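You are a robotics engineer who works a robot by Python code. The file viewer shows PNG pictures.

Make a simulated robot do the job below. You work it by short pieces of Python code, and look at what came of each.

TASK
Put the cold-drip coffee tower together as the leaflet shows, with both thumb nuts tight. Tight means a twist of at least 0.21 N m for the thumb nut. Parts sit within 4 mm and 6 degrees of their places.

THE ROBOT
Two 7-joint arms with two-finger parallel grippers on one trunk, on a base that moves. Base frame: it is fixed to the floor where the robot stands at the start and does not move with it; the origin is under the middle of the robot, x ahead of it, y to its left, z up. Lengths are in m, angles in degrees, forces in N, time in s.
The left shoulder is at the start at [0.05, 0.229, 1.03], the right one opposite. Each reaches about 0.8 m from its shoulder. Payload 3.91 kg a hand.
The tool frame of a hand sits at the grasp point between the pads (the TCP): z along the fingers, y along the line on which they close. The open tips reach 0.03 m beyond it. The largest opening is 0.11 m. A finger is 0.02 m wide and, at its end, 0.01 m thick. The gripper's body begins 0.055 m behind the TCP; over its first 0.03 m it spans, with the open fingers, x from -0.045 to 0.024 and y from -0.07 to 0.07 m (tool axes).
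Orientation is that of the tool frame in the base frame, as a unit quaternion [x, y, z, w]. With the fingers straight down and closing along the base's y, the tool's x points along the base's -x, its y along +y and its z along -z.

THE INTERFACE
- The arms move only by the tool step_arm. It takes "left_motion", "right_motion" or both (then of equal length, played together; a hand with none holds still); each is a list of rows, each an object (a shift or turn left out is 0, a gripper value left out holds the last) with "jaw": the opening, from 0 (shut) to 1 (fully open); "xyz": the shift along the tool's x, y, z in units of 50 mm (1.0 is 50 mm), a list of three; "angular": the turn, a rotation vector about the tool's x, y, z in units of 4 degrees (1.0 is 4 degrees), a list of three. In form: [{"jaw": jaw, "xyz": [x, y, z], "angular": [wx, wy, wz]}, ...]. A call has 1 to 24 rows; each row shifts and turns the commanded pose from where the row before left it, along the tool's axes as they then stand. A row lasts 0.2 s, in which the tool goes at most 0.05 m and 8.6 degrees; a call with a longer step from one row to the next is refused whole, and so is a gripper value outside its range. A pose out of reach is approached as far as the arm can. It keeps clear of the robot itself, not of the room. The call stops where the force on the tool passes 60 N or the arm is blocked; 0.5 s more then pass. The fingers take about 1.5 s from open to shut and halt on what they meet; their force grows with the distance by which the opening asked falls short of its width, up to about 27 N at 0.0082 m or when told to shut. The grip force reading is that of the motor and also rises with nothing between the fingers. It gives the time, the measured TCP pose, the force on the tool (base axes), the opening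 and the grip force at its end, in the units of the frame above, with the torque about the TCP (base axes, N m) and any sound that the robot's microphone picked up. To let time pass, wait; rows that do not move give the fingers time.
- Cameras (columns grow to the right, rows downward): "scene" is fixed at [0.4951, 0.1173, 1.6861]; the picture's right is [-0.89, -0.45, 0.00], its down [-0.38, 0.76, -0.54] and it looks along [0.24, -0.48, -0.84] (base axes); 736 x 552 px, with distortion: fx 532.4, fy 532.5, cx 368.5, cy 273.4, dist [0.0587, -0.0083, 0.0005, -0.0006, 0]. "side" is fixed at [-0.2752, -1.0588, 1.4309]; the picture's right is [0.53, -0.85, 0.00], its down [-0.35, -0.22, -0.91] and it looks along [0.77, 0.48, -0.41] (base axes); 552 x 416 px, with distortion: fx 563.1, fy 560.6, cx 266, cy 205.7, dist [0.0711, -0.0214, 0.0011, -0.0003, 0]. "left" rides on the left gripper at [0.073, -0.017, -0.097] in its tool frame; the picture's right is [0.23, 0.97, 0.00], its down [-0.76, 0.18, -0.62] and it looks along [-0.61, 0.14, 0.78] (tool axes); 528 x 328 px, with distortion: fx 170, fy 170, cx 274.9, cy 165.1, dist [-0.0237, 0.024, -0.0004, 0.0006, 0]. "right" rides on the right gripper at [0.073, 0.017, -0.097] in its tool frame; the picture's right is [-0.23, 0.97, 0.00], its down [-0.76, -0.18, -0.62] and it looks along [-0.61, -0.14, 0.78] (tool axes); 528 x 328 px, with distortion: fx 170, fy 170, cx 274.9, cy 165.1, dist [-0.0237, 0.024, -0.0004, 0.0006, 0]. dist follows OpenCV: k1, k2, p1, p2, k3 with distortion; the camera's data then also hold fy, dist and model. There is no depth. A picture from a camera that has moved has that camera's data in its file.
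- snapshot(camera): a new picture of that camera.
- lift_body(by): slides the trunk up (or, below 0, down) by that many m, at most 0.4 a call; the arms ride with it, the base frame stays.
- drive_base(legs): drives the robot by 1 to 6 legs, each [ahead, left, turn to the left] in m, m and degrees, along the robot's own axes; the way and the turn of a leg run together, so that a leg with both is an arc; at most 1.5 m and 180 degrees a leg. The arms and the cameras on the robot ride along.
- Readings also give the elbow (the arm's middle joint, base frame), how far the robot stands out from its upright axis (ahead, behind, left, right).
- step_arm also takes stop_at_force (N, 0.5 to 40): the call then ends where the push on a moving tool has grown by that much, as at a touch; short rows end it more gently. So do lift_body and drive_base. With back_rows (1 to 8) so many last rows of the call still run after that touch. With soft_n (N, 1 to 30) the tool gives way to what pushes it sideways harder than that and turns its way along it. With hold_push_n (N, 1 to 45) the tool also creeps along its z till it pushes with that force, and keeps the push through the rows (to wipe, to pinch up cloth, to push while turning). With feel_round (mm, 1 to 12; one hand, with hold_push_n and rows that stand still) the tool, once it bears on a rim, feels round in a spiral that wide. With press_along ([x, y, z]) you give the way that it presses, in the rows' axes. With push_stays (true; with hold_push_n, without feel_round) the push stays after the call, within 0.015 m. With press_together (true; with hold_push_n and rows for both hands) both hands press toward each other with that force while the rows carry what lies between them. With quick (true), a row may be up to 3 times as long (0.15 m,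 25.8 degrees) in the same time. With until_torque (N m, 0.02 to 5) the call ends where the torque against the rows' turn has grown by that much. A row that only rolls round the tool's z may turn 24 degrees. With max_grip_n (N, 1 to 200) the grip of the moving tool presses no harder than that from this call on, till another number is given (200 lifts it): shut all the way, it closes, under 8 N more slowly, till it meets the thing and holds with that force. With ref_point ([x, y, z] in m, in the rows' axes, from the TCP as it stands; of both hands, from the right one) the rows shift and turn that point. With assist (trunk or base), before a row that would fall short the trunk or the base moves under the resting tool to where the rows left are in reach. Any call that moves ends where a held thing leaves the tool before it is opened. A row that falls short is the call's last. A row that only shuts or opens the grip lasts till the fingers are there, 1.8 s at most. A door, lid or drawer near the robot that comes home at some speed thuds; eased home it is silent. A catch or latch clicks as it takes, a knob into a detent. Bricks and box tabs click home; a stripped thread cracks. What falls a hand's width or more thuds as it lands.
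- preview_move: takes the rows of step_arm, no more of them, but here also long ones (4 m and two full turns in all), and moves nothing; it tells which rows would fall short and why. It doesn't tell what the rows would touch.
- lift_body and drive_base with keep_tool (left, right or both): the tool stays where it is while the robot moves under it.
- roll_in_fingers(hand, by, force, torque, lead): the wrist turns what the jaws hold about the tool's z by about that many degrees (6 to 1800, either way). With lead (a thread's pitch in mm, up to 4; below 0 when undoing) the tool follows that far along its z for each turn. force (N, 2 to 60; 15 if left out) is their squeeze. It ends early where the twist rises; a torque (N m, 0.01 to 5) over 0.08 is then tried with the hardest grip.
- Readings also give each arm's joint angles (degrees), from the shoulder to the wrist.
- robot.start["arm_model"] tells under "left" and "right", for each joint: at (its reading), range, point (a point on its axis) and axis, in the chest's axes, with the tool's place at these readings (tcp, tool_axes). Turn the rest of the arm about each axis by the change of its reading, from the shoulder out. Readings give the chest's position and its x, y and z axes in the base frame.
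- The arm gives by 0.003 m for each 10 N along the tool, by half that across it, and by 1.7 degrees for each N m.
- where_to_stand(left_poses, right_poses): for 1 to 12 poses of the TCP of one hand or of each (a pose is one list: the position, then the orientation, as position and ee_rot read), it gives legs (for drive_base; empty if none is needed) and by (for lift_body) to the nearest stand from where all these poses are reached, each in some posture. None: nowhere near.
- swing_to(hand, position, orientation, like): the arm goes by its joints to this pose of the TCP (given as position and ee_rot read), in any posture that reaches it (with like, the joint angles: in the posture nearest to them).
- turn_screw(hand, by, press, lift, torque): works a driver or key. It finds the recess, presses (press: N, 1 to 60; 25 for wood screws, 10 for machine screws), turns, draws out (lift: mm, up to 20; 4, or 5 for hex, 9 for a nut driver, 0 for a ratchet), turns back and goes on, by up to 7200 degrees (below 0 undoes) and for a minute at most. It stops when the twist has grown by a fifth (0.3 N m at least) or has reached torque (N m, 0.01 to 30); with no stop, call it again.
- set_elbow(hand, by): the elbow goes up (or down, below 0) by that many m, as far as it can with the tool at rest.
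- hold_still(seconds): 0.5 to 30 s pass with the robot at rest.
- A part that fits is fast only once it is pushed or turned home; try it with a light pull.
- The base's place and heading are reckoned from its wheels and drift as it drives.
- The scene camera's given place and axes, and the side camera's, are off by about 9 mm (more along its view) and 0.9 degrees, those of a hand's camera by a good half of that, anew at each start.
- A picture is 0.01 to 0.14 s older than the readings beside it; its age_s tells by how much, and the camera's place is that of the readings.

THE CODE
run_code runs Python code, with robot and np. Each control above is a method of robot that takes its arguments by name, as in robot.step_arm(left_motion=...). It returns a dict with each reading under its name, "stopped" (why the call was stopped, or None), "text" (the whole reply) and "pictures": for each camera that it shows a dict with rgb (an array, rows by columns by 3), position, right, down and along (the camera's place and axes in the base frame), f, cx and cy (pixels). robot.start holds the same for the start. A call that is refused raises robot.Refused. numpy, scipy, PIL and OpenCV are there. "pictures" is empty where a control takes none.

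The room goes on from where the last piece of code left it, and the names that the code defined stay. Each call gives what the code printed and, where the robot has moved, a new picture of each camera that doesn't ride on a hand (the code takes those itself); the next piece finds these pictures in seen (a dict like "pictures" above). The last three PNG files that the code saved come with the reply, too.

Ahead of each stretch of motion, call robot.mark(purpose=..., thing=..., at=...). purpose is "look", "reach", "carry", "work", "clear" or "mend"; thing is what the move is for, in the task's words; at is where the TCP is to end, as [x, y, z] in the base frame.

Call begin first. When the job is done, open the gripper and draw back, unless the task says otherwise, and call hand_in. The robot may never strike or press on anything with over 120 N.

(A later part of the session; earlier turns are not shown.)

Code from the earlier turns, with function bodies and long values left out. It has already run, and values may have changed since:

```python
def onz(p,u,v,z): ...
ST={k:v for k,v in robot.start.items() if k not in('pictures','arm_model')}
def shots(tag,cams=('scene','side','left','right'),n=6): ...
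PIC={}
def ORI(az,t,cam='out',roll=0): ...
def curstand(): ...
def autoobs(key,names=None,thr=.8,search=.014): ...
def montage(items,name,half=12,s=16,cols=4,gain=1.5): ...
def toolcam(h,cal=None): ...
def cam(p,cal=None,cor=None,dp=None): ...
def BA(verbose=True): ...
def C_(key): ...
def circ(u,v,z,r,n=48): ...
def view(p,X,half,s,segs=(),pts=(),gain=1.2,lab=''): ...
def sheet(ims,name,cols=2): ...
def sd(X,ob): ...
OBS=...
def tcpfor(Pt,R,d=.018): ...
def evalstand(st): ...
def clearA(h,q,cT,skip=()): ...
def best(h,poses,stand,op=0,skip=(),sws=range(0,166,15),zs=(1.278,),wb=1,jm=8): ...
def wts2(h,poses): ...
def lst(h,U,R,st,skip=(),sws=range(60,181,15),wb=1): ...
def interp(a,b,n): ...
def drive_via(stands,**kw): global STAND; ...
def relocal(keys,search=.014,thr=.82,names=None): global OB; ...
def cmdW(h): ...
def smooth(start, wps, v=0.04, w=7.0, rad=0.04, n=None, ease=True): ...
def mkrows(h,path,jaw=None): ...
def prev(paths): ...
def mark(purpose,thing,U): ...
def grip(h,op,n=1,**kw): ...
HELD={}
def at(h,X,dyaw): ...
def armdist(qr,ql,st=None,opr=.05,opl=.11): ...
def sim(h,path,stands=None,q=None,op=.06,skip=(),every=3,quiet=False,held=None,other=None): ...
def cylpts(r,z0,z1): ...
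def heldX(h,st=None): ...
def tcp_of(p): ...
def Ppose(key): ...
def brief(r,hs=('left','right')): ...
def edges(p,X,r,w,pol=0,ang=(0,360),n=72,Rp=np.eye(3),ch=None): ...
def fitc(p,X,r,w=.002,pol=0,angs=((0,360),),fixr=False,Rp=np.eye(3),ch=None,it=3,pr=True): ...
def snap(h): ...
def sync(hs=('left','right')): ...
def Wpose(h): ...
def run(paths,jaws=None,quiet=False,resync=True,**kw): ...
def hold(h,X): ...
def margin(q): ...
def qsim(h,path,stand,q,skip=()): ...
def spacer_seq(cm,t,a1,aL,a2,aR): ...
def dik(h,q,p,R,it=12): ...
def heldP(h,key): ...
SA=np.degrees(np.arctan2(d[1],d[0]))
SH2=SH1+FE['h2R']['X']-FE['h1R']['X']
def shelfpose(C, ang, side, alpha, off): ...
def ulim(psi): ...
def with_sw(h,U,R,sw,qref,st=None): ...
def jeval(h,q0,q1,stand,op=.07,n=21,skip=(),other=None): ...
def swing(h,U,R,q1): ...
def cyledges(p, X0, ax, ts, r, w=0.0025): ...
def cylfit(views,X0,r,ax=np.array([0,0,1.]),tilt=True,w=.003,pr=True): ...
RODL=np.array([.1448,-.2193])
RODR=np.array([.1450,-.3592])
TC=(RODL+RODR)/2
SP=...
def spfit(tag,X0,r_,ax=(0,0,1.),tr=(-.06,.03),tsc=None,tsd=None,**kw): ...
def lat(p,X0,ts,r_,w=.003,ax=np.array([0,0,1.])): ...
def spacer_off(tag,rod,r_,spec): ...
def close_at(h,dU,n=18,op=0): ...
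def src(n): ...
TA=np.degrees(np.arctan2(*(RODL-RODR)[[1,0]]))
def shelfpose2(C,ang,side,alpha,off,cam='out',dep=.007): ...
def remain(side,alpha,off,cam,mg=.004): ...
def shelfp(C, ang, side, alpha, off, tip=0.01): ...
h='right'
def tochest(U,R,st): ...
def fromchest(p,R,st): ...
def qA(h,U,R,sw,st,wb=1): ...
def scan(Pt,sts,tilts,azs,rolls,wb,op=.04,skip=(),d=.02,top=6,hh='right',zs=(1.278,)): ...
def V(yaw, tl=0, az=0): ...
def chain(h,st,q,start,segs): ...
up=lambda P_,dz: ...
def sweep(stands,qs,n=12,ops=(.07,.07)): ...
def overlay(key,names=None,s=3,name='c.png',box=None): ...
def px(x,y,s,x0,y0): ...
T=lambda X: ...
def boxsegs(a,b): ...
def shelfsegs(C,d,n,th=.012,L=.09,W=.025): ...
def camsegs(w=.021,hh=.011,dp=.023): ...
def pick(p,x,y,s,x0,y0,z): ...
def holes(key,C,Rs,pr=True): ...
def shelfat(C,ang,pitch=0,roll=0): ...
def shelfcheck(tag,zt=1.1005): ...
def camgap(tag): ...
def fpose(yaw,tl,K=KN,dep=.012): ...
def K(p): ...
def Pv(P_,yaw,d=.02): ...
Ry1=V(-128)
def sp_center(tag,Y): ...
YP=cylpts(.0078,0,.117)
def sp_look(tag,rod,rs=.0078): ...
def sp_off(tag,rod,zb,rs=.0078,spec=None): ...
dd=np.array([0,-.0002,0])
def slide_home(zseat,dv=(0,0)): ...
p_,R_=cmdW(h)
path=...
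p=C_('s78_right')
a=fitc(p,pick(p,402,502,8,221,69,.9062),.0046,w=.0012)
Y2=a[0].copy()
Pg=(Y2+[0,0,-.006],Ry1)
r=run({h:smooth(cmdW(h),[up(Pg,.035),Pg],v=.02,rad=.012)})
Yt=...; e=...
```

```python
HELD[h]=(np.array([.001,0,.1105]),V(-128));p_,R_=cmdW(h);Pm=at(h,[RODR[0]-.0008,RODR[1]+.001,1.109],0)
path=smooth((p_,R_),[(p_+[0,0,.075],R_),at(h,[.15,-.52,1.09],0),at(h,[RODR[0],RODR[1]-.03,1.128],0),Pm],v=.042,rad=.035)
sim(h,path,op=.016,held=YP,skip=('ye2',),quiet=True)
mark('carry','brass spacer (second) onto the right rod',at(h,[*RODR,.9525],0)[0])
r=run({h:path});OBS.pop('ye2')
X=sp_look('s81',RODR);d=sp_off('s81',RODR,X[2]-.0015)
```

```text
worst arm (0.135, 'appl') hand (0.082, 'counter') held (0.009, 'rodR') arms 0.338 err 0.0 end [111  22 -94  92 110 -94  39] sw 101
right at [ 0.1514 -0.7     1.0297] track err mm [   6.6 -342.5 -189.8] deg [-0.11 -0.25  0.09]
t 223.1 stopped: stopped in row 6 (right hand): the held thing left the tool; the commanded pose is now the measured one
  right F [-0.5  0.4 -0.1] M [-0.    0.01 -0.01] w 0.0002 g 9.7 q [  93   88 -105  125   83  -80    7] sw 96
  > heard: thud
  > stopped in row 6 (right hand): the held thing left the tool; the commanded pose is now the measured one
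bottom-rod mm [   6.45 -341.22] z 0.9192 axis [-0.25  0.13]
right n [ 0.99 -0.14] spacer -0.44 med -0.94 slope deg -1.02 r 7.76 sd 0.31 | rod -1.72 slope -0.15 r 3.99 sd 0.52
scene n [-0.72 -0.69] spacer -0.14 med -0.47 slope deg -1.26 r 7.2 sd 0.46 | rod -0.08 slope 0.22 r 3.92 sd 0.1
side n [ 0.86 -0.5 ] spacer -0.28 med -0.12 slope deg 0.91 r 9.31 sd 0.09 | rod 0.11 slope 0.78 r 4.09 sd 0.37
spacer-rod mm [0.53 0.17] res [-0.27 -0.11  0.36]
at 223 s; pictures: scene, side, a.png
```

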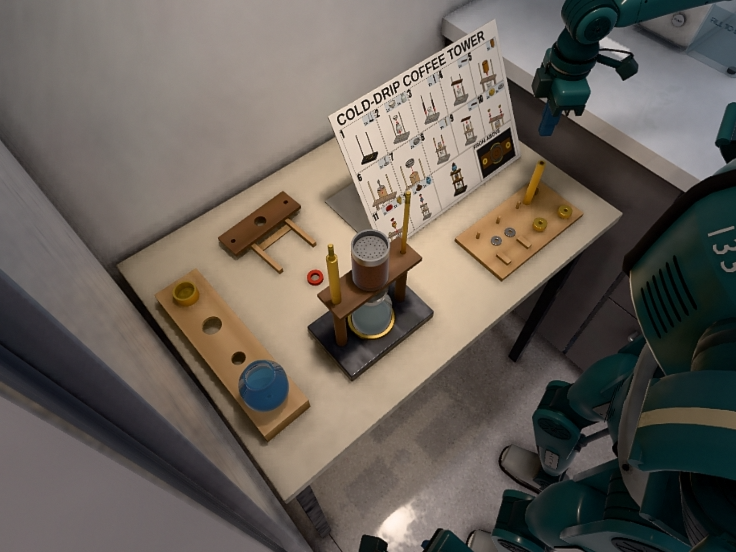

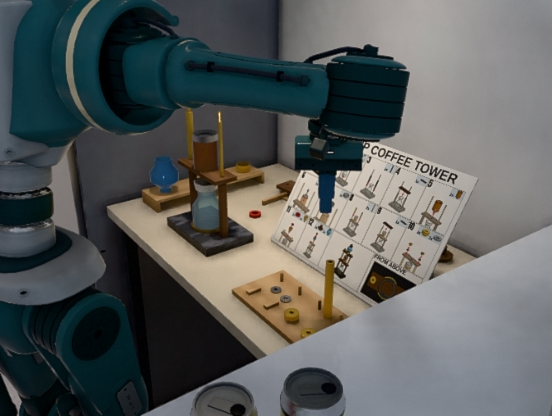

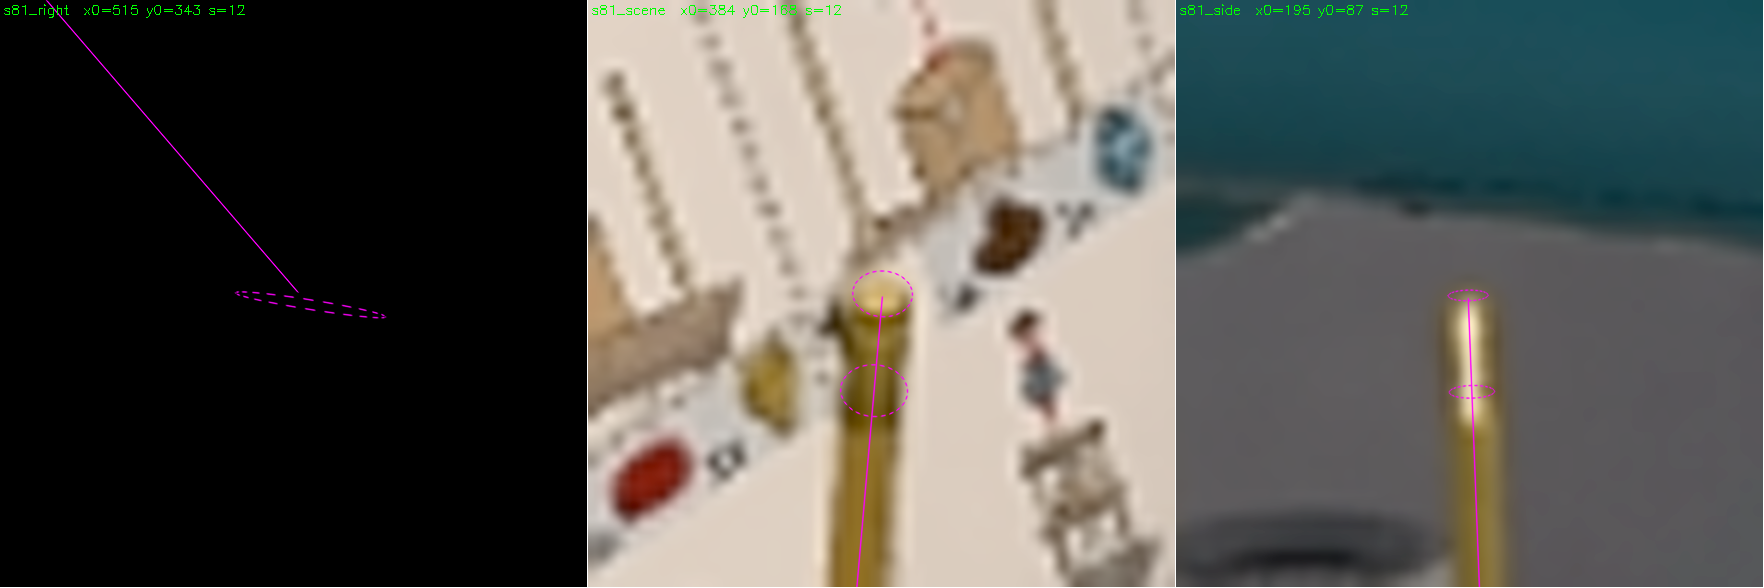

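```python
p=C_('s81_right');q=C_('s81_scene');s=C_('s81_side')
Yn=onz(q,541,163,.9062);print(Yn,onz(s,330,261,.9062))
fit=cylfit([(q,np.linspace(-.05,.04,10)),(s,np.linspace(-.045,.04,10))],[Yn[0],Yn[1],.85],.0078,w=.005)
sg=[circ(*fit[0][:2],.9062,.0078),circ(*fit[0][:2],.79,.0078)]
sheet([view(p,fit[0],50,6,sg,gain=1.2),view(q,fit[0],40,7,sg,gain=1.2),view(s,fit[0],45,6,sg,gain=1.2)],'a.png',3)
```

```text
[ 0.1482 -0.7255  0.9062] [ 0.1506 -0.7234  0.9062]
  cyl [ 0.1482 -0.7256  0.85  ] tilt deg [-0.21  0.22] [('scene', 10, 'r', 7.99, 'res', -0.0), ('side', 10, 'r', 7.94, 'res', 0.01)]
at 223 s; pictures: a.png
```

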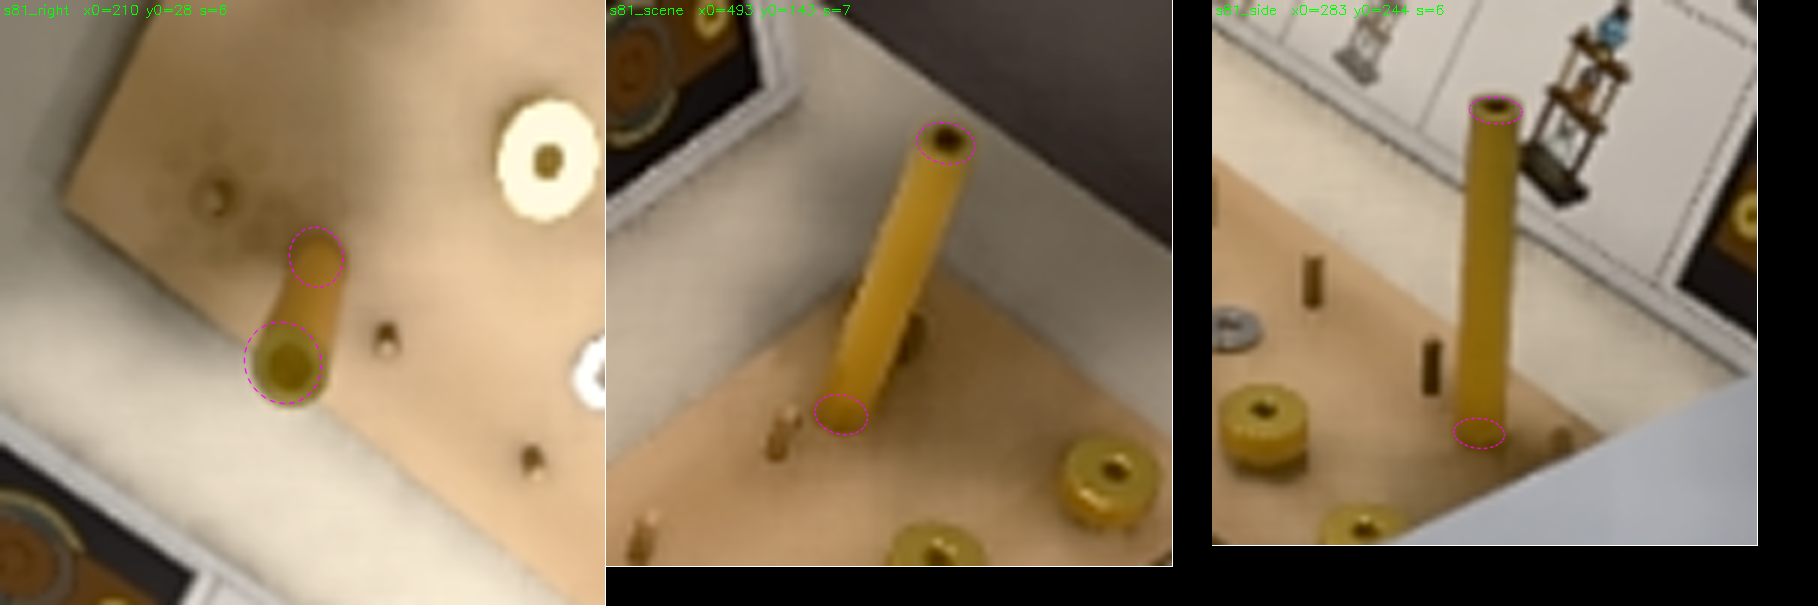

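```python
Y2=np.array([.1478,-.7245,.9062]);Pg=(Y2+[0,0,-.006],Ry1)
mark('mend','brass spacer (second; slipped out, pick up again)',Pg[0])
r=run({h:smooth(cmdW(h),[up(Pg,.085),up(Pg,.052)],v=.02,rad=.02)},{h:.038},max_grip_n=200)
shots('s82',('right',),n=8);p=C_('s82_right')
a=fitc(p,Y2,.0047,w=.0025);a=fitc(p,a[0],.0047,w=.001);print(lat(p,a[0]-[0,0,.05],np.linspace(-.05,.03,9),.0078))
sheet([view(p,Y2-[0,0,.03],50,8,[circ(*a[0],.0078),circ(*a[0][:2],.79,.0078)],gain=1.2)],'a.png',1)
```

```text
right at [ 0.148  -0.7256  0.953 ] track err mm [ 0.2 -1.1  0.8] deg [0.11 0.26 0.08]
t 224.8 stopped: None
  right F [-0.1 -0.6  0. ] M [ 0.01 -0.02  0.02] w 0.0381 g 0.2 q [  83   88 -111  120   76  -66    4] sw 105
   fit s82 right [ 0.1483 -0.724   0.9062] r 0.0047 mad mm 0.05 72
   fit s82 right [ 0.1483 -0.724   0.9062] r 0.0047 mad mm 0.04 72
{'n': array([ 0.602 , -0.7985]), 'a': np.float64(0.00021071686540699065), 'b': np.float64(-0.004151651019090395), 'med': 0.00023486002784698463, 'r': 0.007810086536437921, 'k': 9, 'sd': 4.14629496994207e-05}
at 225 s; pictures: scene, side, a.png
```

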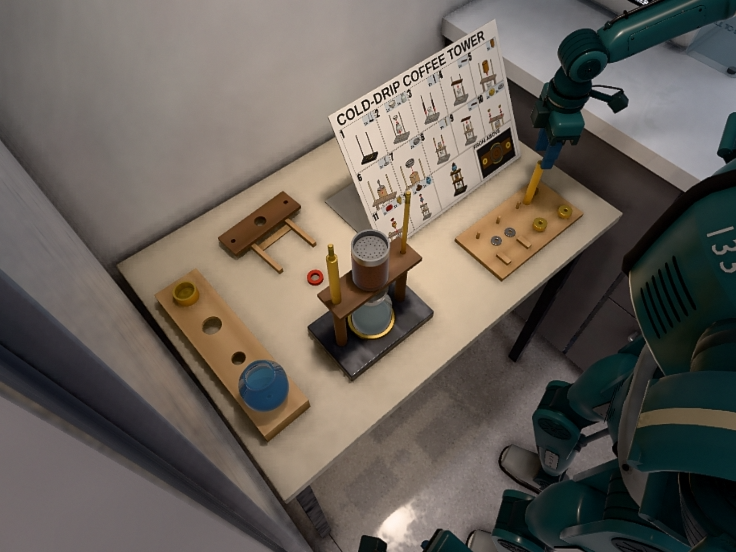

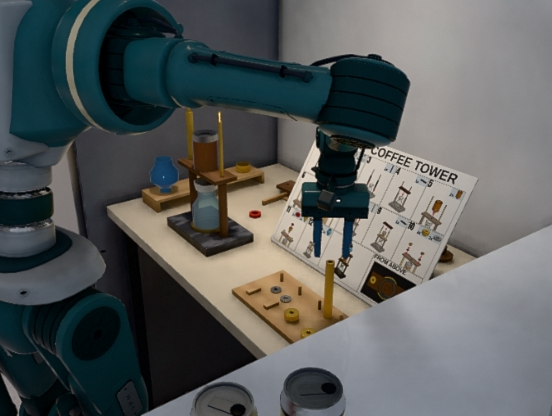

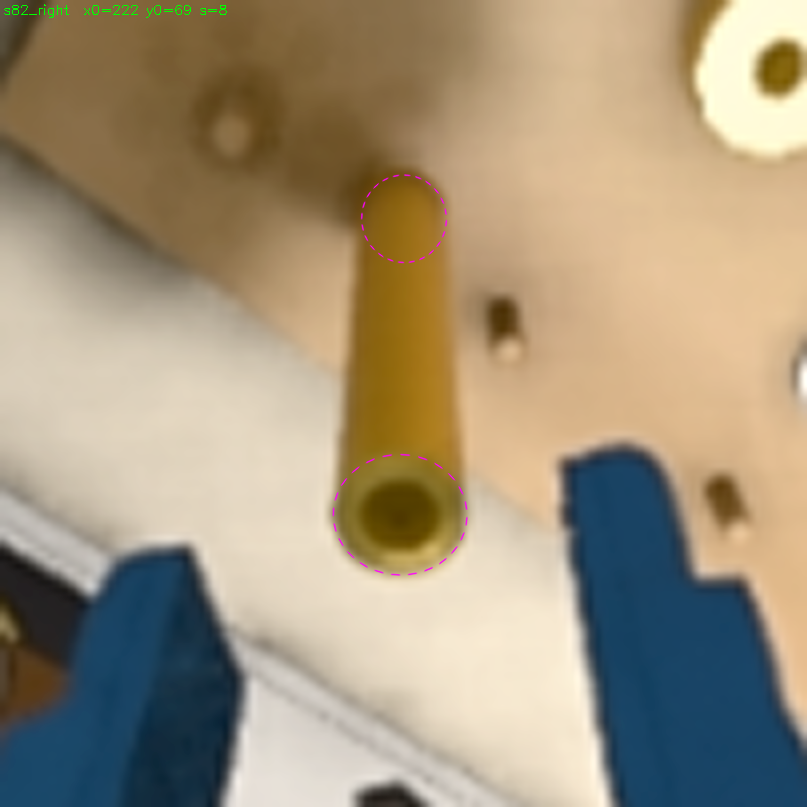

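```python
Y2=a[0].copy();Pg=(Y2+[0,0,-.006],Ry1)
r=run({h:smooth(cmdW(h),[up(Pg,.032),Pg],v=.02,rad=.012)})
Yt,e=sp_center('s83',Y2)
if abs(e[0])<.003 and abs(e[1])<.002:
    close_at(h,np.zeros(3),n=200);Yt,e=sp_center('s84',Yt)
sheet([view(C_([k for k in PIC if k.endswith('right')][-1]),Y2-[0,0,.03],60,7,[circ(*Yt,.0078),circ(*Yt[:2],.79,.0078)],gain=1.2)],'a.png',1)
```

```text
right at [ 0.1489 -0.7234  0.8985] track err mm [ 0.6  0.6 -1.7] deg [-0.11 -0.09  0.07]
t 226.1 stopped: None
  right F [-0.7  0.4  0. ] M [ 0.01  0.01 -0.02] w 0.0381 g 0.1 q [  77   82 -114  114   70  -57    8] sw 112
   fit s83 right [ 0.1484 -0.7242  0.9062] r 0.0045 mad mm 0.05 72
top in tool [ 0.0009 -0.0001 -0.0077]
t 226.9 stopped: None
  right F [ 0.6 -0.5 -0.2] M [ 0.04  0.01 -0.03] w 0.0142 g 26.9 q [  77   82 -114  114   70  -57    8] sw 112
   fit s84 right [ 0.1487 -0.7241  0.9062] r 0.0047 mad mm 0.27 72
top in tool [ 0.0005 -0.0002 -0.0077]
at 227 s; pictures: scene, side, a.png
```

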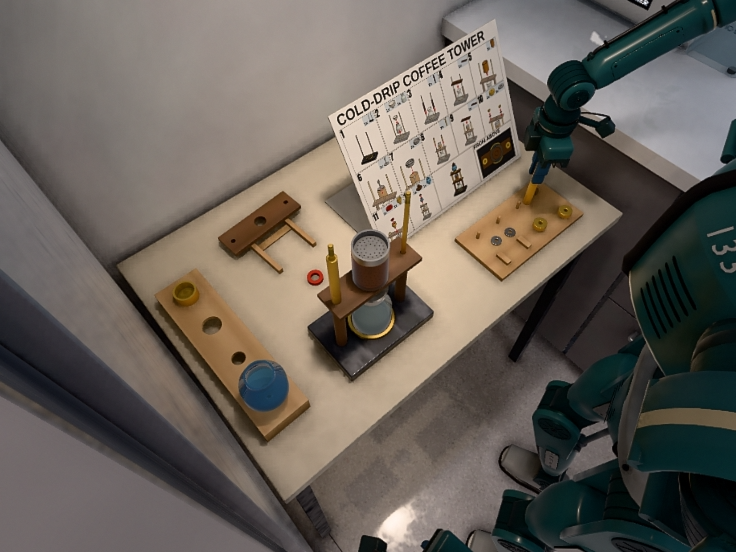

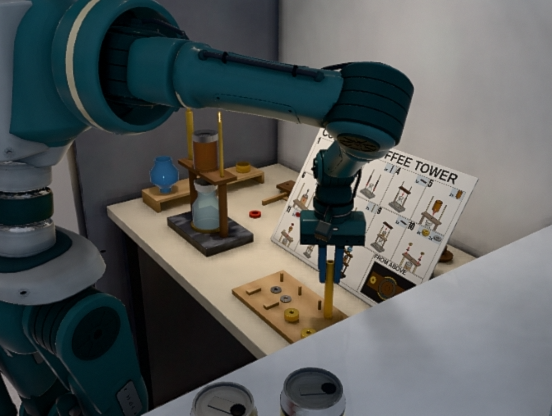

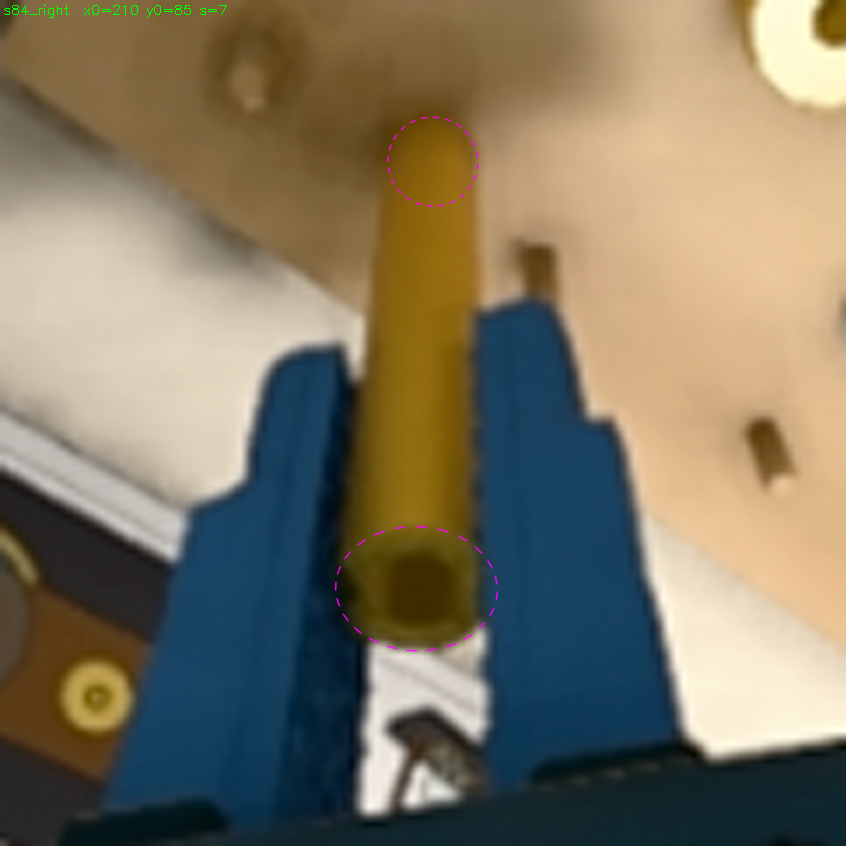

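```python
HELD[h]=(np.array([.0007,0,.109]),V(-128));p_,R_=cmdW(h)
mark('mend','brass spacer (second; lift again)',p_+[0,0,.10])
r=run({h:smooth((p_,R_),[(p_+[0,0,.10],R_)],v=.014)})
shots('s85',('right',),n=6)
X,_=heldX(h)
sheet([view(C_('s84_right'),Y2-[0,0,.03],60,6,gain=1.2),view(C_('s85_right'),X+[0,0,.086],60,6,gain=1.2)],'a.png',2)
```

```text
right at [ 0.1482 -0.724   0.9994] track err mm [-0.7 -0.4  0.9] deg [ 0.03 -0.05  0.13]
t 229.0 stopped: None
  right F [ 0.7 -0.7 -1.1] M [-0.01 -0.   -0.02] w 0.0143 g 26.8 q [  85   91 -103  124   79  -75    3] sw 99
at 229 s; pictures: scene, side, a.png
```

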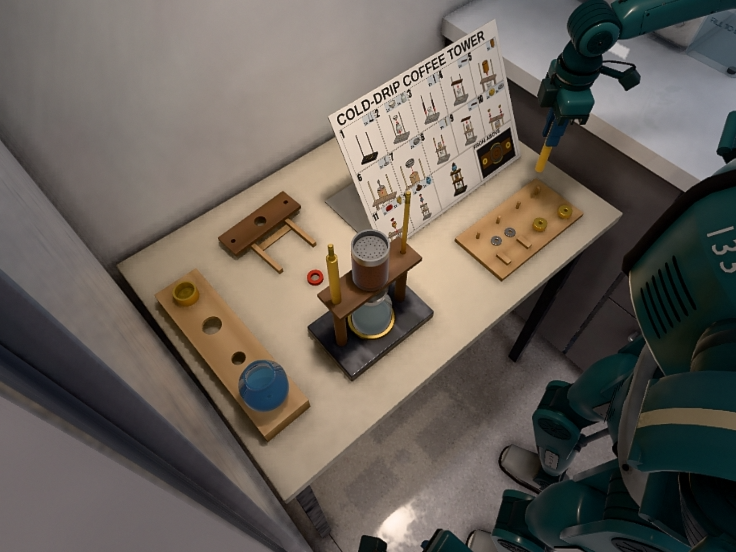

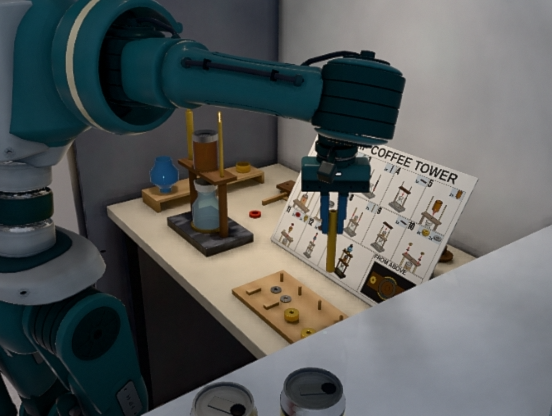

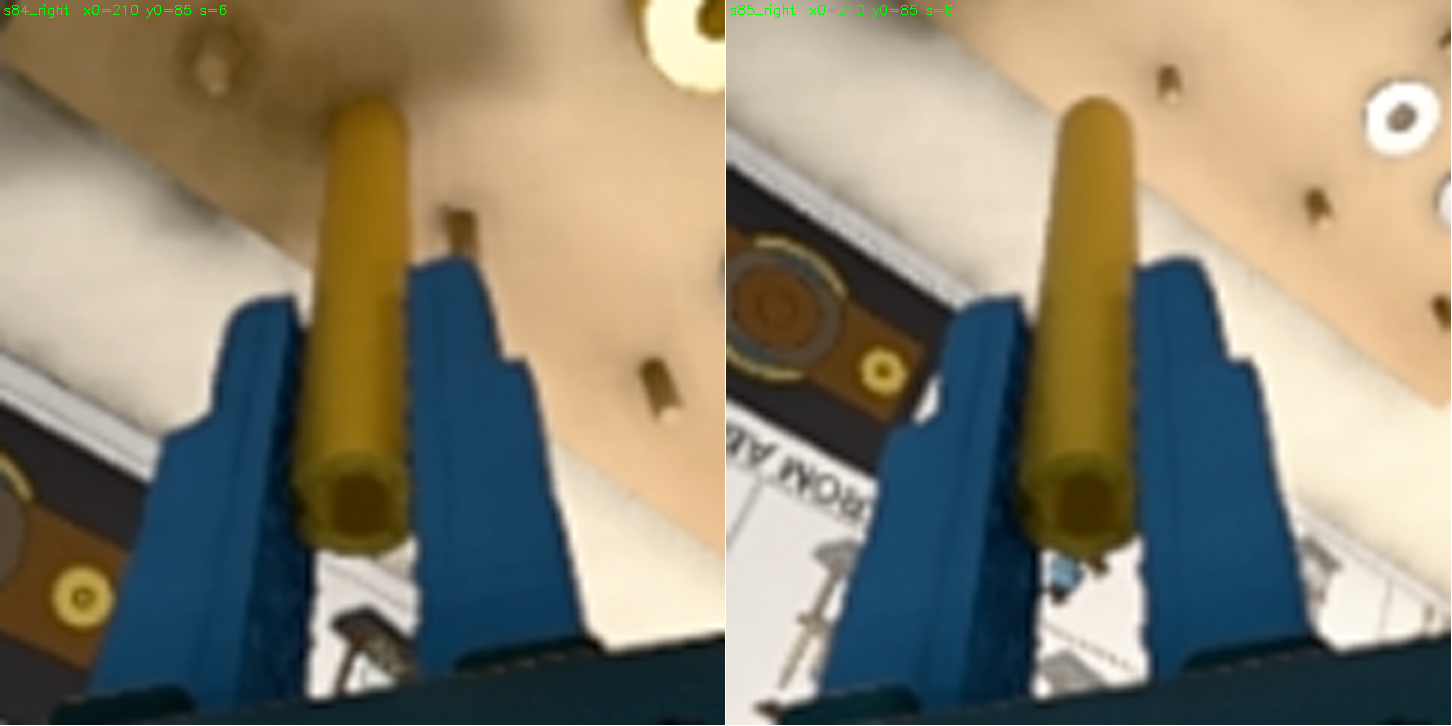

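```python
p_,R_=cmdW(h);Pm=at(h,[RODR[0]-.0008,RODR[1]+.001,1.109],0)
path=smooth((p_,R_),[at(h,[.15,-.52,1.09],0),at(h,[RODR[0],RODR[1]-.03,1.128],0),Pm],v=.034,rad=.035)
sim(h,path,op=.016,held=YP,quiet=True)
mark('carry','brass spacer (second) onto the right rod',at(h,[*RODR,.9525],0)[0])
r=run({h:path})
X=sp_look('s86',RODR);d=sp_off('s86',RODR,X[2]-.0015)
```

```text
worst arm (0.142, 'appl') hand (0.088, 'rodR') held (0.009, 'rodR') arms 0.338 err 0.0 end [107  22 -89  92 107 -97  40] sw 96
right at [ 0.1466 -0.3563  1.2182] track err mm [2.  1.4 0.2] deg [-0.15 -0.11 -0.01]
t 232.4 stopped: None
  right F [ 0.6  0.6 -1. ] M [0.02 0.02 0.02] w 0.0143 g 27.3 q [109  22 -91  92 107 -96  40] sw 98
bottom-rod mm [1.38 2.08] z 1.1092 axis [-0.11  0.15]
right n [ 0.58 -0.82] spacer -0.8 med -0.84 slope deg -0.07 r 7.49 sd 0.08 | rod -2.42 slope -0.52 r 3.94 sd 0.02
scene n [-0.72 -0.69] spacer -1.46 med -1.82 slope deg -0.74 r 7.97 sd 0.09 | rod -0.08 slope 0.22 r 3.92 sd 0.11
side n [ 0.86 -0.5 ] spacer 1.91 med 2.31 slope deg 1.24 r 8.3 sd 0.05 | rod -0.0 slope -0.62 r 4.22 sd 0.21
spacer-rod mm [ 2.56 -0.14] res [ 0.01 -0.   -0.02]
at 232 s; pictures: scene, side, a.png
```

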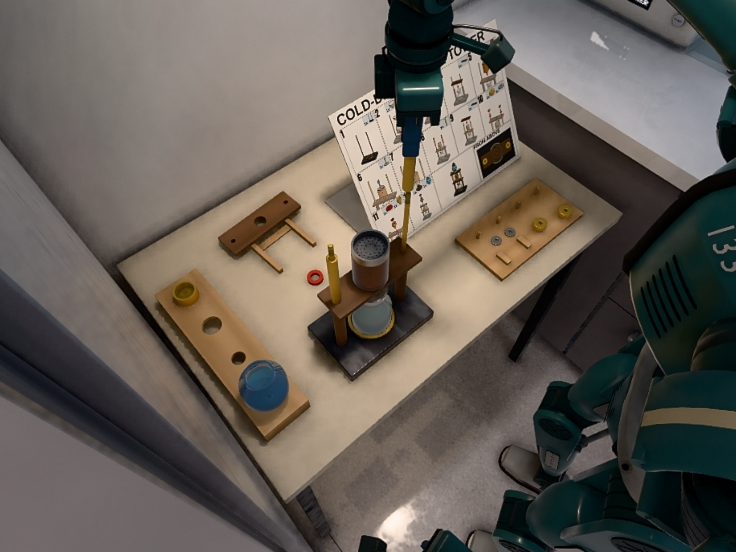

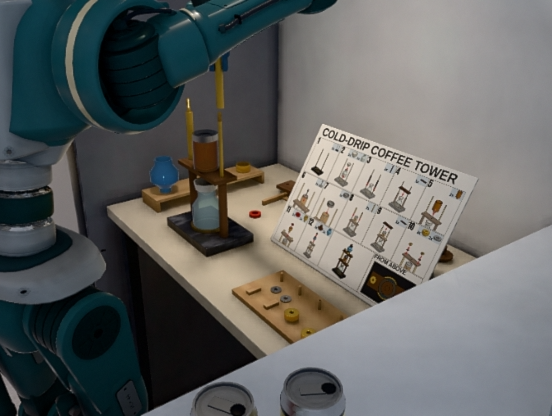

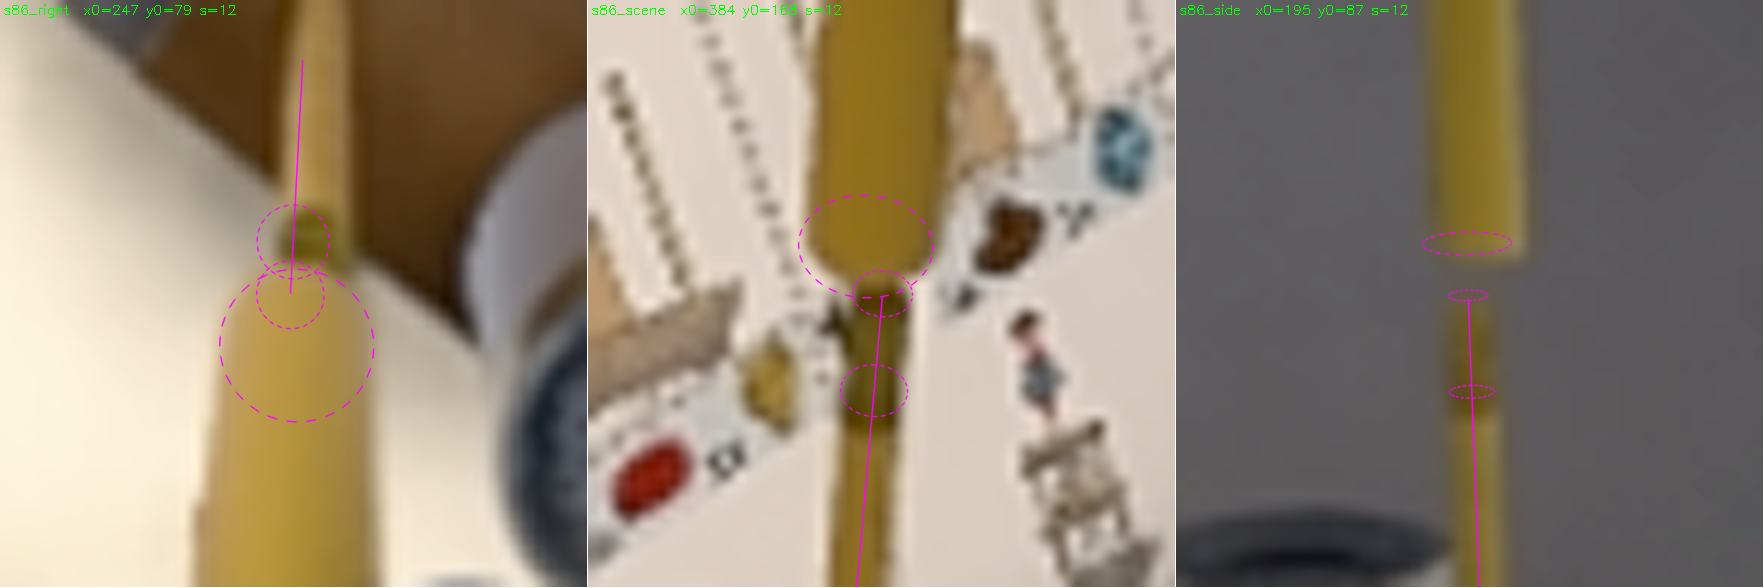

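```python
p_,R_=cmdW(h);dd=np.array([-.00235,.0003,0])
r=run({h:[(p_+dd+[0,0,-.001],R_)]+[(p_+dd+[0,0,-.003*i],R_) for i in range(1,7)]},stop_at_force=2.5)
X=sp_look('s87',RODR);d=sp_off('s87',RODR,X[2]-.0015,spec={'right':((.008,.06),(-.085,-.04)),'scene':((.004,.03),(-.085,-.035)),'side':((.004,.026),(-.055,-.025))})
```

```text
right at [ 0.1437 -0.3572  1.2021] track err mm [-0.6 -1.2  1.9] deg [-0.08 -0.04 -0.44]
t 234.3 stopped: None
  right F [-0.1 -0.5 -0.9] M [-0.01 -0.02  0.02] w 0.0143 g 27.3 q [107  22 -92  94 106 -94  41] sw 98
bottom-rod mm [-1.46  1.  ] z 1.0931 axis [-0.15  0.24]
right n [ 0.57 -0.82] spacer -1.81 med -1.63 slope deg 0.52 r 7.79 sd 0.13 | rod -1.09 slope -0.59 r 4.34 sd 0.11
scene n [-0.72 -0.69] spacer 0.09 med 0.19 slope deg 0.14 r 7.91 sd 0.26 | rod -0.05 slope -0.1 r 3.94 sd 0.11
side n [ 0.86 -0.5 ] spacer 0.07 med -0.05 slope deg -0.37 r 8.17 sd 0.1 | rod 0.38 slope 2.08 r 4.05 sd 0.11
spacer-rod mm [-0.52  0.24] res [ 0.05 -0.02 -0.09]
at 234 s; pictures: scene, side, a.png
```

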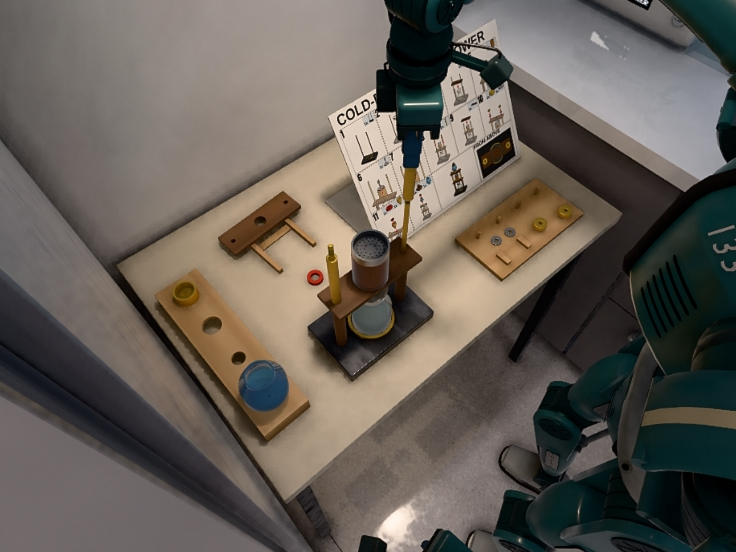

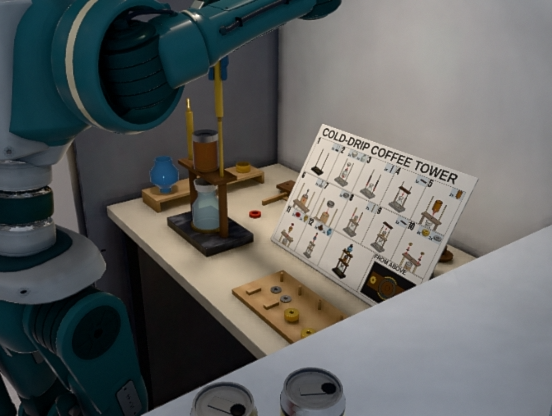

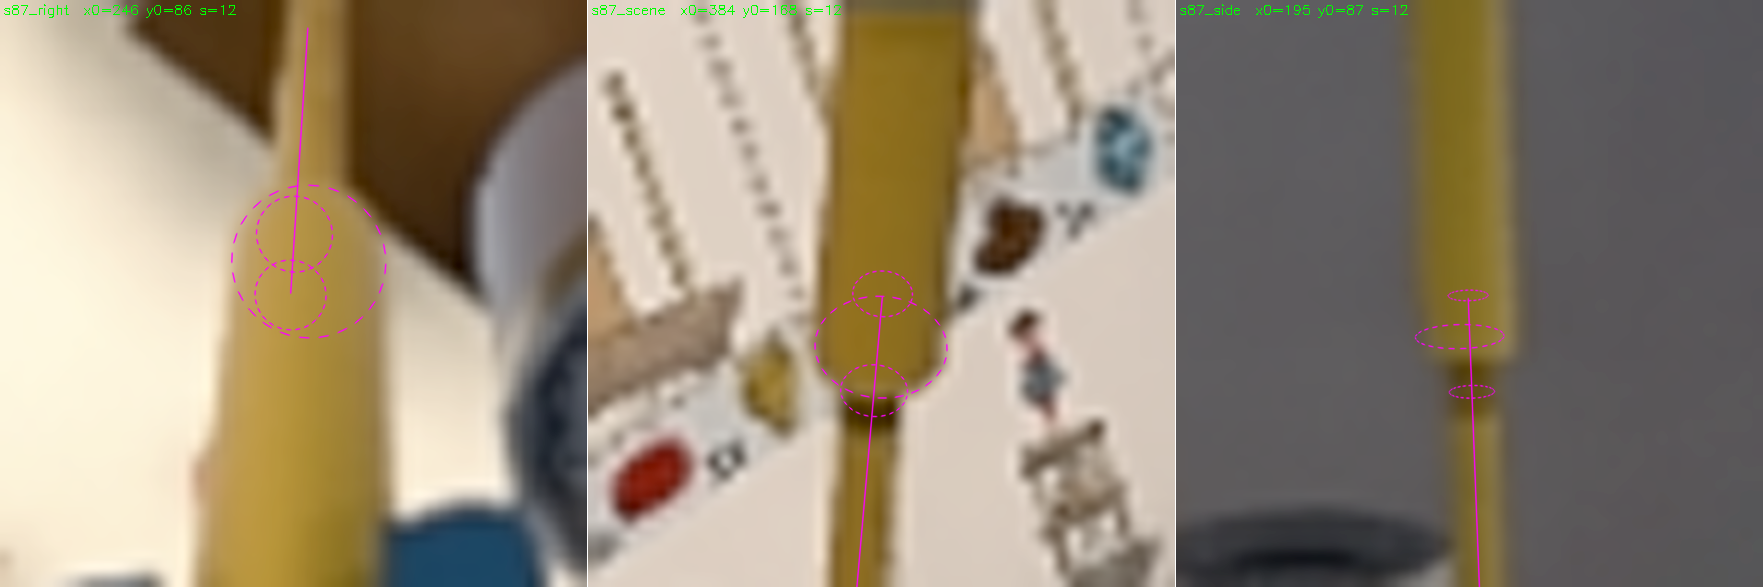

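```python
p_,R_=cmdW(h);dd=np.array([.0002,-.0001,0])
r=run({h:[(p_+dd+[0,0,-.004*i],R_) for i in range(1,7)]},stop_at_force=3,resync=False)
if not r['stopped']: r=slide_home(.9525)
shots('s88');print(heldX(h))
```

```text
right at [ 0.1433 -0.3568  1.1771] track err mm [-0.6  0.5 -0.9] deg [ 0.07 -0.01  0.03]
t 235.9 stopped: None
  right F [-0.1  0.5 -1.5] M [-0.05 -0.02 -0.03] w 0.0143 g 27.5 q [106  23 -94  95 105 -91  42] sw 99
right at [ 0.1442 -0.3573  1.0755] track err mm [ 0.3  0.  -0.9] deg [ 0.05 -0.01 -0.03]
t 237.9 stopped: None
  right F [ 0.8  0.4 -1.3] M [ 0.01  0.01 -0.01] w 0.0143 g 27.5 q [  96   23 -100   97   95  -82   44] sw 100
right at [ 0.1439 -0.358   1.0608] track err mm [ 0.  -0.7  8.4] deg [ 0.08  0.04 -0.01]
t 239.5 stopped: stopped in row 6 (right hand): the force on the tool changed by as much as was asked; the commanded pose now lies on the row's line, as far along as the tool got
  right F [ 1.  -0.2  0.2] M [-0.05  0.06  0.01] w 0.0143 g 27.3 q [  95   22 -101   97   93  -81   44] sw 100
  > stopped in row 6 (right hand): the force on the tool changed by as much as was asked; the commanded pose now lies on the row's line, as far along as the tool got
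(array([ 0.1437, -0.3589,  0.9518]), array([[ 1.    ,  0.0081, -0.0019],
       [-0.0081,  1.    ,  0.0028],
       [ 0.002 , -0.0027,  1.    ]]))
at 240 s; pictures: scene, side
```

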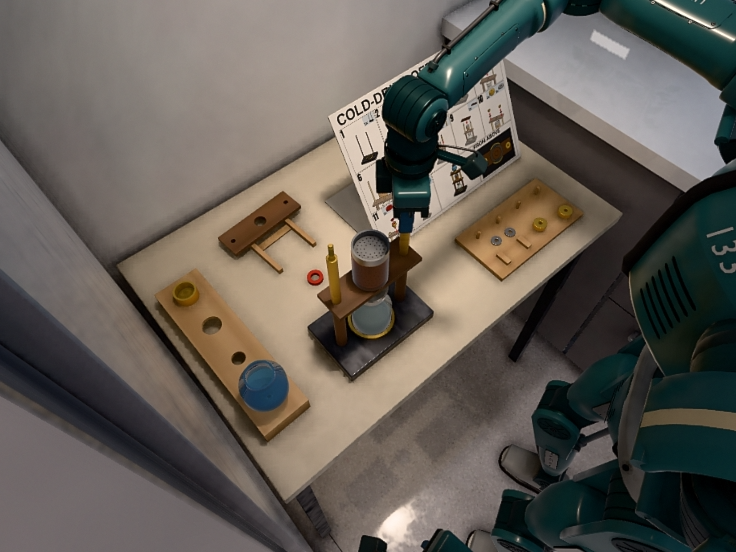

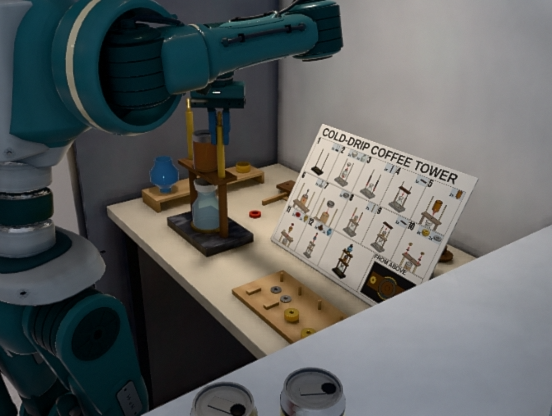

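```python
OBS['yeR']=('c',*RODR,.008,.95,1.07)
cs=curstand();qn=np.array(ST['right_joint angles'],float);p_,R_=cmdW(h);print(np.round(cs,3))
def shelfp2(C,ang,alpha,off=-.006,tip=.009):
    R=ORI(ang,alpha,'in');P_=np.array(C)-off*np.array([np.cos(np.radians(ang)),np.sin(np.radians(ang)),0])+[0,0,-tip];return tcpfor(P_,R,.03),R
for st in [(-.279,-.47,64,1.279),(-.279,-.44,64,1.279),(-.279,-.41,60,1.279),(-.279,-.38,58,1.279),(-.279,-.38,50,1.279)]:
  for al_ in(0,10):
    Pp=shelfp2(SH2,SA,al_);Pt=shelfp2([*TC,1.118],TA,al_);P1=(np.array([.40,-.30,1.16]),Pp[1]);Pc=fromchest(*tochest(*P1,st),cs)
    z=qsim(h,smooth((p_,R_),[(p_+[0,0,.10],R_),Pc]),cs,qn);print(st,al_,Pc[0].round(3),z)
    chain(h,st,np.array(z['q'],float),P1,[('pick',[up(Pp,.1),Pp],()),('carry',[up(Pp,.1),(Pt[0]+[.11,0,.02],Pt[1]),Pt,up(Pt,-.038)],())])
```

```text
[-0.29  -0.471 21.362  1.279]
(-0.279, -0.47, 64, 1.279) 0 [ 0.325 -0.806  1.16 ] {'clear': (0.184, 'self'), 'jm': 17, 'err': 0.0, 'step': 7, 'tot': 222, 'm6': 82, 'q': [106, 74, -99, 75, 93, -98, -31]}
    pick {'clear': (0.03, 'rodR'), 'jm': 12, 'err': 0.028, 'step': 16, 'tot': 238, 'm6': 60, 'q': [61, 39, -98, 14, 111, -60, -61]} sw 115
    carry {'clear': (0.035, 'rodR'), 'jm': 12, 'err': 0.021, 'step': 22, 'tot': 386, 'm6': 62, 'q': [103, 74, -101, 126, 93, -89, 26]} sw 92
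(-0.279, -0.47, 64, 1.279) 10 [ 0.325 -0.806  1.16 ] {'clear': (0.169, 'appl'), 'jm': 24, 'err': 0.0, 'step': 8, 'tot': 216, 'm6': 82, 'q': [105, 79, -95, 78, 96, -91, -32]}
    pick {'clear': (0.024, 'leaflet'), 'jm': 8, 'err': 0.018, 'step': 16, 'tot': 268, 'm6': 57, 'q': [58, 40, -95, 10, 123, -57, -72]} sw 115
    carry {'clear': (0.03, 'leaflet'), 'jm': 8, 'err': 0.011, 'step': 18, 'tot': 428, 'm6': 60, 'q': [102, 82, -101, 132, 88, -81, 24]} sw 91
(-0.279, -0.44, 64, 1.279) 0 [ 0.305 -0.828  1.16 ] {'clear': (0.17, 'appl'), 'jm': 16, 'err': 0.0, 'step': 7, 'tot': 232, 'm6': 82, 'q': [108, 79, -98, 79, 92, -99, -32]}
    pick {'clear': (0.017, 'rodR'), 'jm': 10, 'err': 0.017, 'step': 16, 'tot': 263, 'm6': 60, 'q': [60, 41, -100, 12, 115, -60, -65]} sw 118
    carry {'clear': (0.024, 'rodR'), 'jm': 10, 'err': 0.01, 'step': 16, 'tot': 414, 'm6': 63, 'q': [105, 80, -103, 131, 93, -89, 24]} sw 92
(-0.279, -0.44, 64, 1.279) 10 [ 0.305 -0.828  1.16 ] {'clear': (0.156, 'appl'), 'jm': 23, 'err': 0.0, 'step': 7, 'tot': 225, 'm6': 82, 'q': [106, 84, -95, 82, 96, -92, -33]}
    pick {'clear': (0.026, 'leaflet'), 'jm': 14, 'err': 0.01, 'step': 13, 'tot': 277, 'm6': 56, 'q': [58, 45, -99, 16, 127, -56, -72]} sw 120
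    carry {'clear': (0.027, 'rodR'), 'jm': 7, 'err': 0.001, 'step': 22, 'tot': 469, 'm6': 58, 'q': [104, 89, -102, 137, 88, -82, 22]} sw 89
(-0.279, -0.41, 60, 1.279) 0 [ 0.31  -0.809  1.16 ] {'clear': (0.176, 'appl'), 'jm': 16, 'err': 0.0, 'step': 8, 'tot': 227, 'm6': 82, 'q': [107, 77, -98, 79, 92, -99, -33]}
    pick {'clear': (0.017, 'rodR'), 'jm': 12, 'err': 0.016, 'step': 15, 'tot': 253, 'm6': 60, 'q': [61, 39, -99, 14, 113, -60, -65]} sw 116
    carry {'clear': (0.024, 'rodR'), 'jm': 11, 'err': 0.009, 'step': 16, 'tot': 408, 'm6': 63, 'q': [104, 80, -102, 133, 93, -89, 23]} sw 91
(-0.279, -0.41, 60, 1.279) 10 [ 0.31  -0.809  1.16 ] {'clear': (0.162, 'appl'), 'jm': 23, 'err': 0.0, 'step': 8, 'tot': 221, 'm6': 82, 'q': [105, 82, -95, 82, 97, -92, -35]}
    pick {'clear': (0.027, 'leaflet'), 'jm': 15, 'err': 0.01, 'step': 12, 'tot': 267, 'm6': 56, 'q': [59, 44, -98, 17, 124, -56, -73]} sw 117
    carry {'clear': (0.014, 'rodR'), 'jm': 4, 'err': 0.41, 'step': 11, 'tot': 65, 'm6': 62, 'q': [78, 40, -99, 6, 124, -67, -77]} sw -74
(-0.279, -0.38, 58, 1.279) 0 [ 0.303 -0.812  1.16 ] {'clear': (0.172, 'appl'), 'jm': 16, 'err': 0.0, 'step': 8, 'tot': 230, 'm6': 82, 'q': [107, 78, -98, 81, 92, -99, -35]}
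    pick {'clear': (0.01, 'rodR'), 'jm': 11, 'err': 0.011, 'step': 14, 'tot': 261, 'm6': 61, 'q': [60, 39, -100, 13, 114, -61, -68]} sw 117
    carry {'clear': (0.018, 'rodR'), 'jm': 9, 'err': 0.004, 'step': 16, 'tot': 418, 'm6': 63, 'q': [105, 83, -103, 135, 93, -90, 20]} sw 91
(-0.279, -0.38, 58, 1.279) 10 [ 0.303 -0.812  1.16 ] {'clear': (0.159, 'appl'), 'jm': 23, 'err': 0.0, 'step': 8, 'tot': 225, 'm6': 82, 'q': [105, 83, -95, 83, 97, -92, -37]}
    pick {'clear': (0.01, 'rodR'), 'jm': 6, 'err': 0.006, 'step': 22, 'tot': 312, 'm6': 57, 'q': [58, 43, -98, 15, 125, -57, -77]} sw 118
    carry {'clear': (0.036, 'leaflet'), 'jm': 4, 'err': 0.0, 'step': 16, 'tot': 440, 'm6': 57, 'q': [103, 92, -100, 140, 89, -82, 16]} sw 88
(-0.279, -0.38, 50, 1.279) 0 [ 0.345 -0.726  1.16 ] {'clear': (0.184, 'self'), 'jm': 18, 'err': 0.0, 'step': 8, 'tot': 205, 'm6': 82, 'q': [104, 64, -97, 73, 94, -97, -36]}
    pick {'clear': (0.005, 'rodR'), 'jm': 10, 'err': 0.03, 'step': 16, 'tot': 222, 'm6': 61, 'q': [63, 30, -96, 12, 105, -61, -66]} sw 108
    carry {'clear': (0.01, 'rodR'), 'jm': 10, 'err': 0.022, 'step': 24, 'tot': 376, 'm6': 63, 'q': [101, 69, -100, 129, 93, -88, 20]} sw 93
(-0.279, -0.38, 50, 1.279) 10 [ 0.345 -0.726  1.16 ] {'clear': (0.184, 'self'), 'jm': 25, 'err': 0.0, 'step': 8, 'tot': 203, 'm6': 82, 'q': [102, 69, -94, 76, 99, -90, -38]}
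    pick {'clear': (0.025, 'leaflet'), 'jm': 18, 'err': 0.025, 'step': 16, 'tot': 218, 'm6': 56, 'q': [62, 37, -93, 20, 112, -56, -70]} sw 107
    carry {'clear': (0.03, 'leaflet'), 'jm': 10, 'err': 0.018, 'step': 19, 'tot': 410, 'm6': 58, 'q': [99, 77, -97, 134, 89, -80, 17]} sw 91
at 240 s; pictures: none, as the robot has not moved
```

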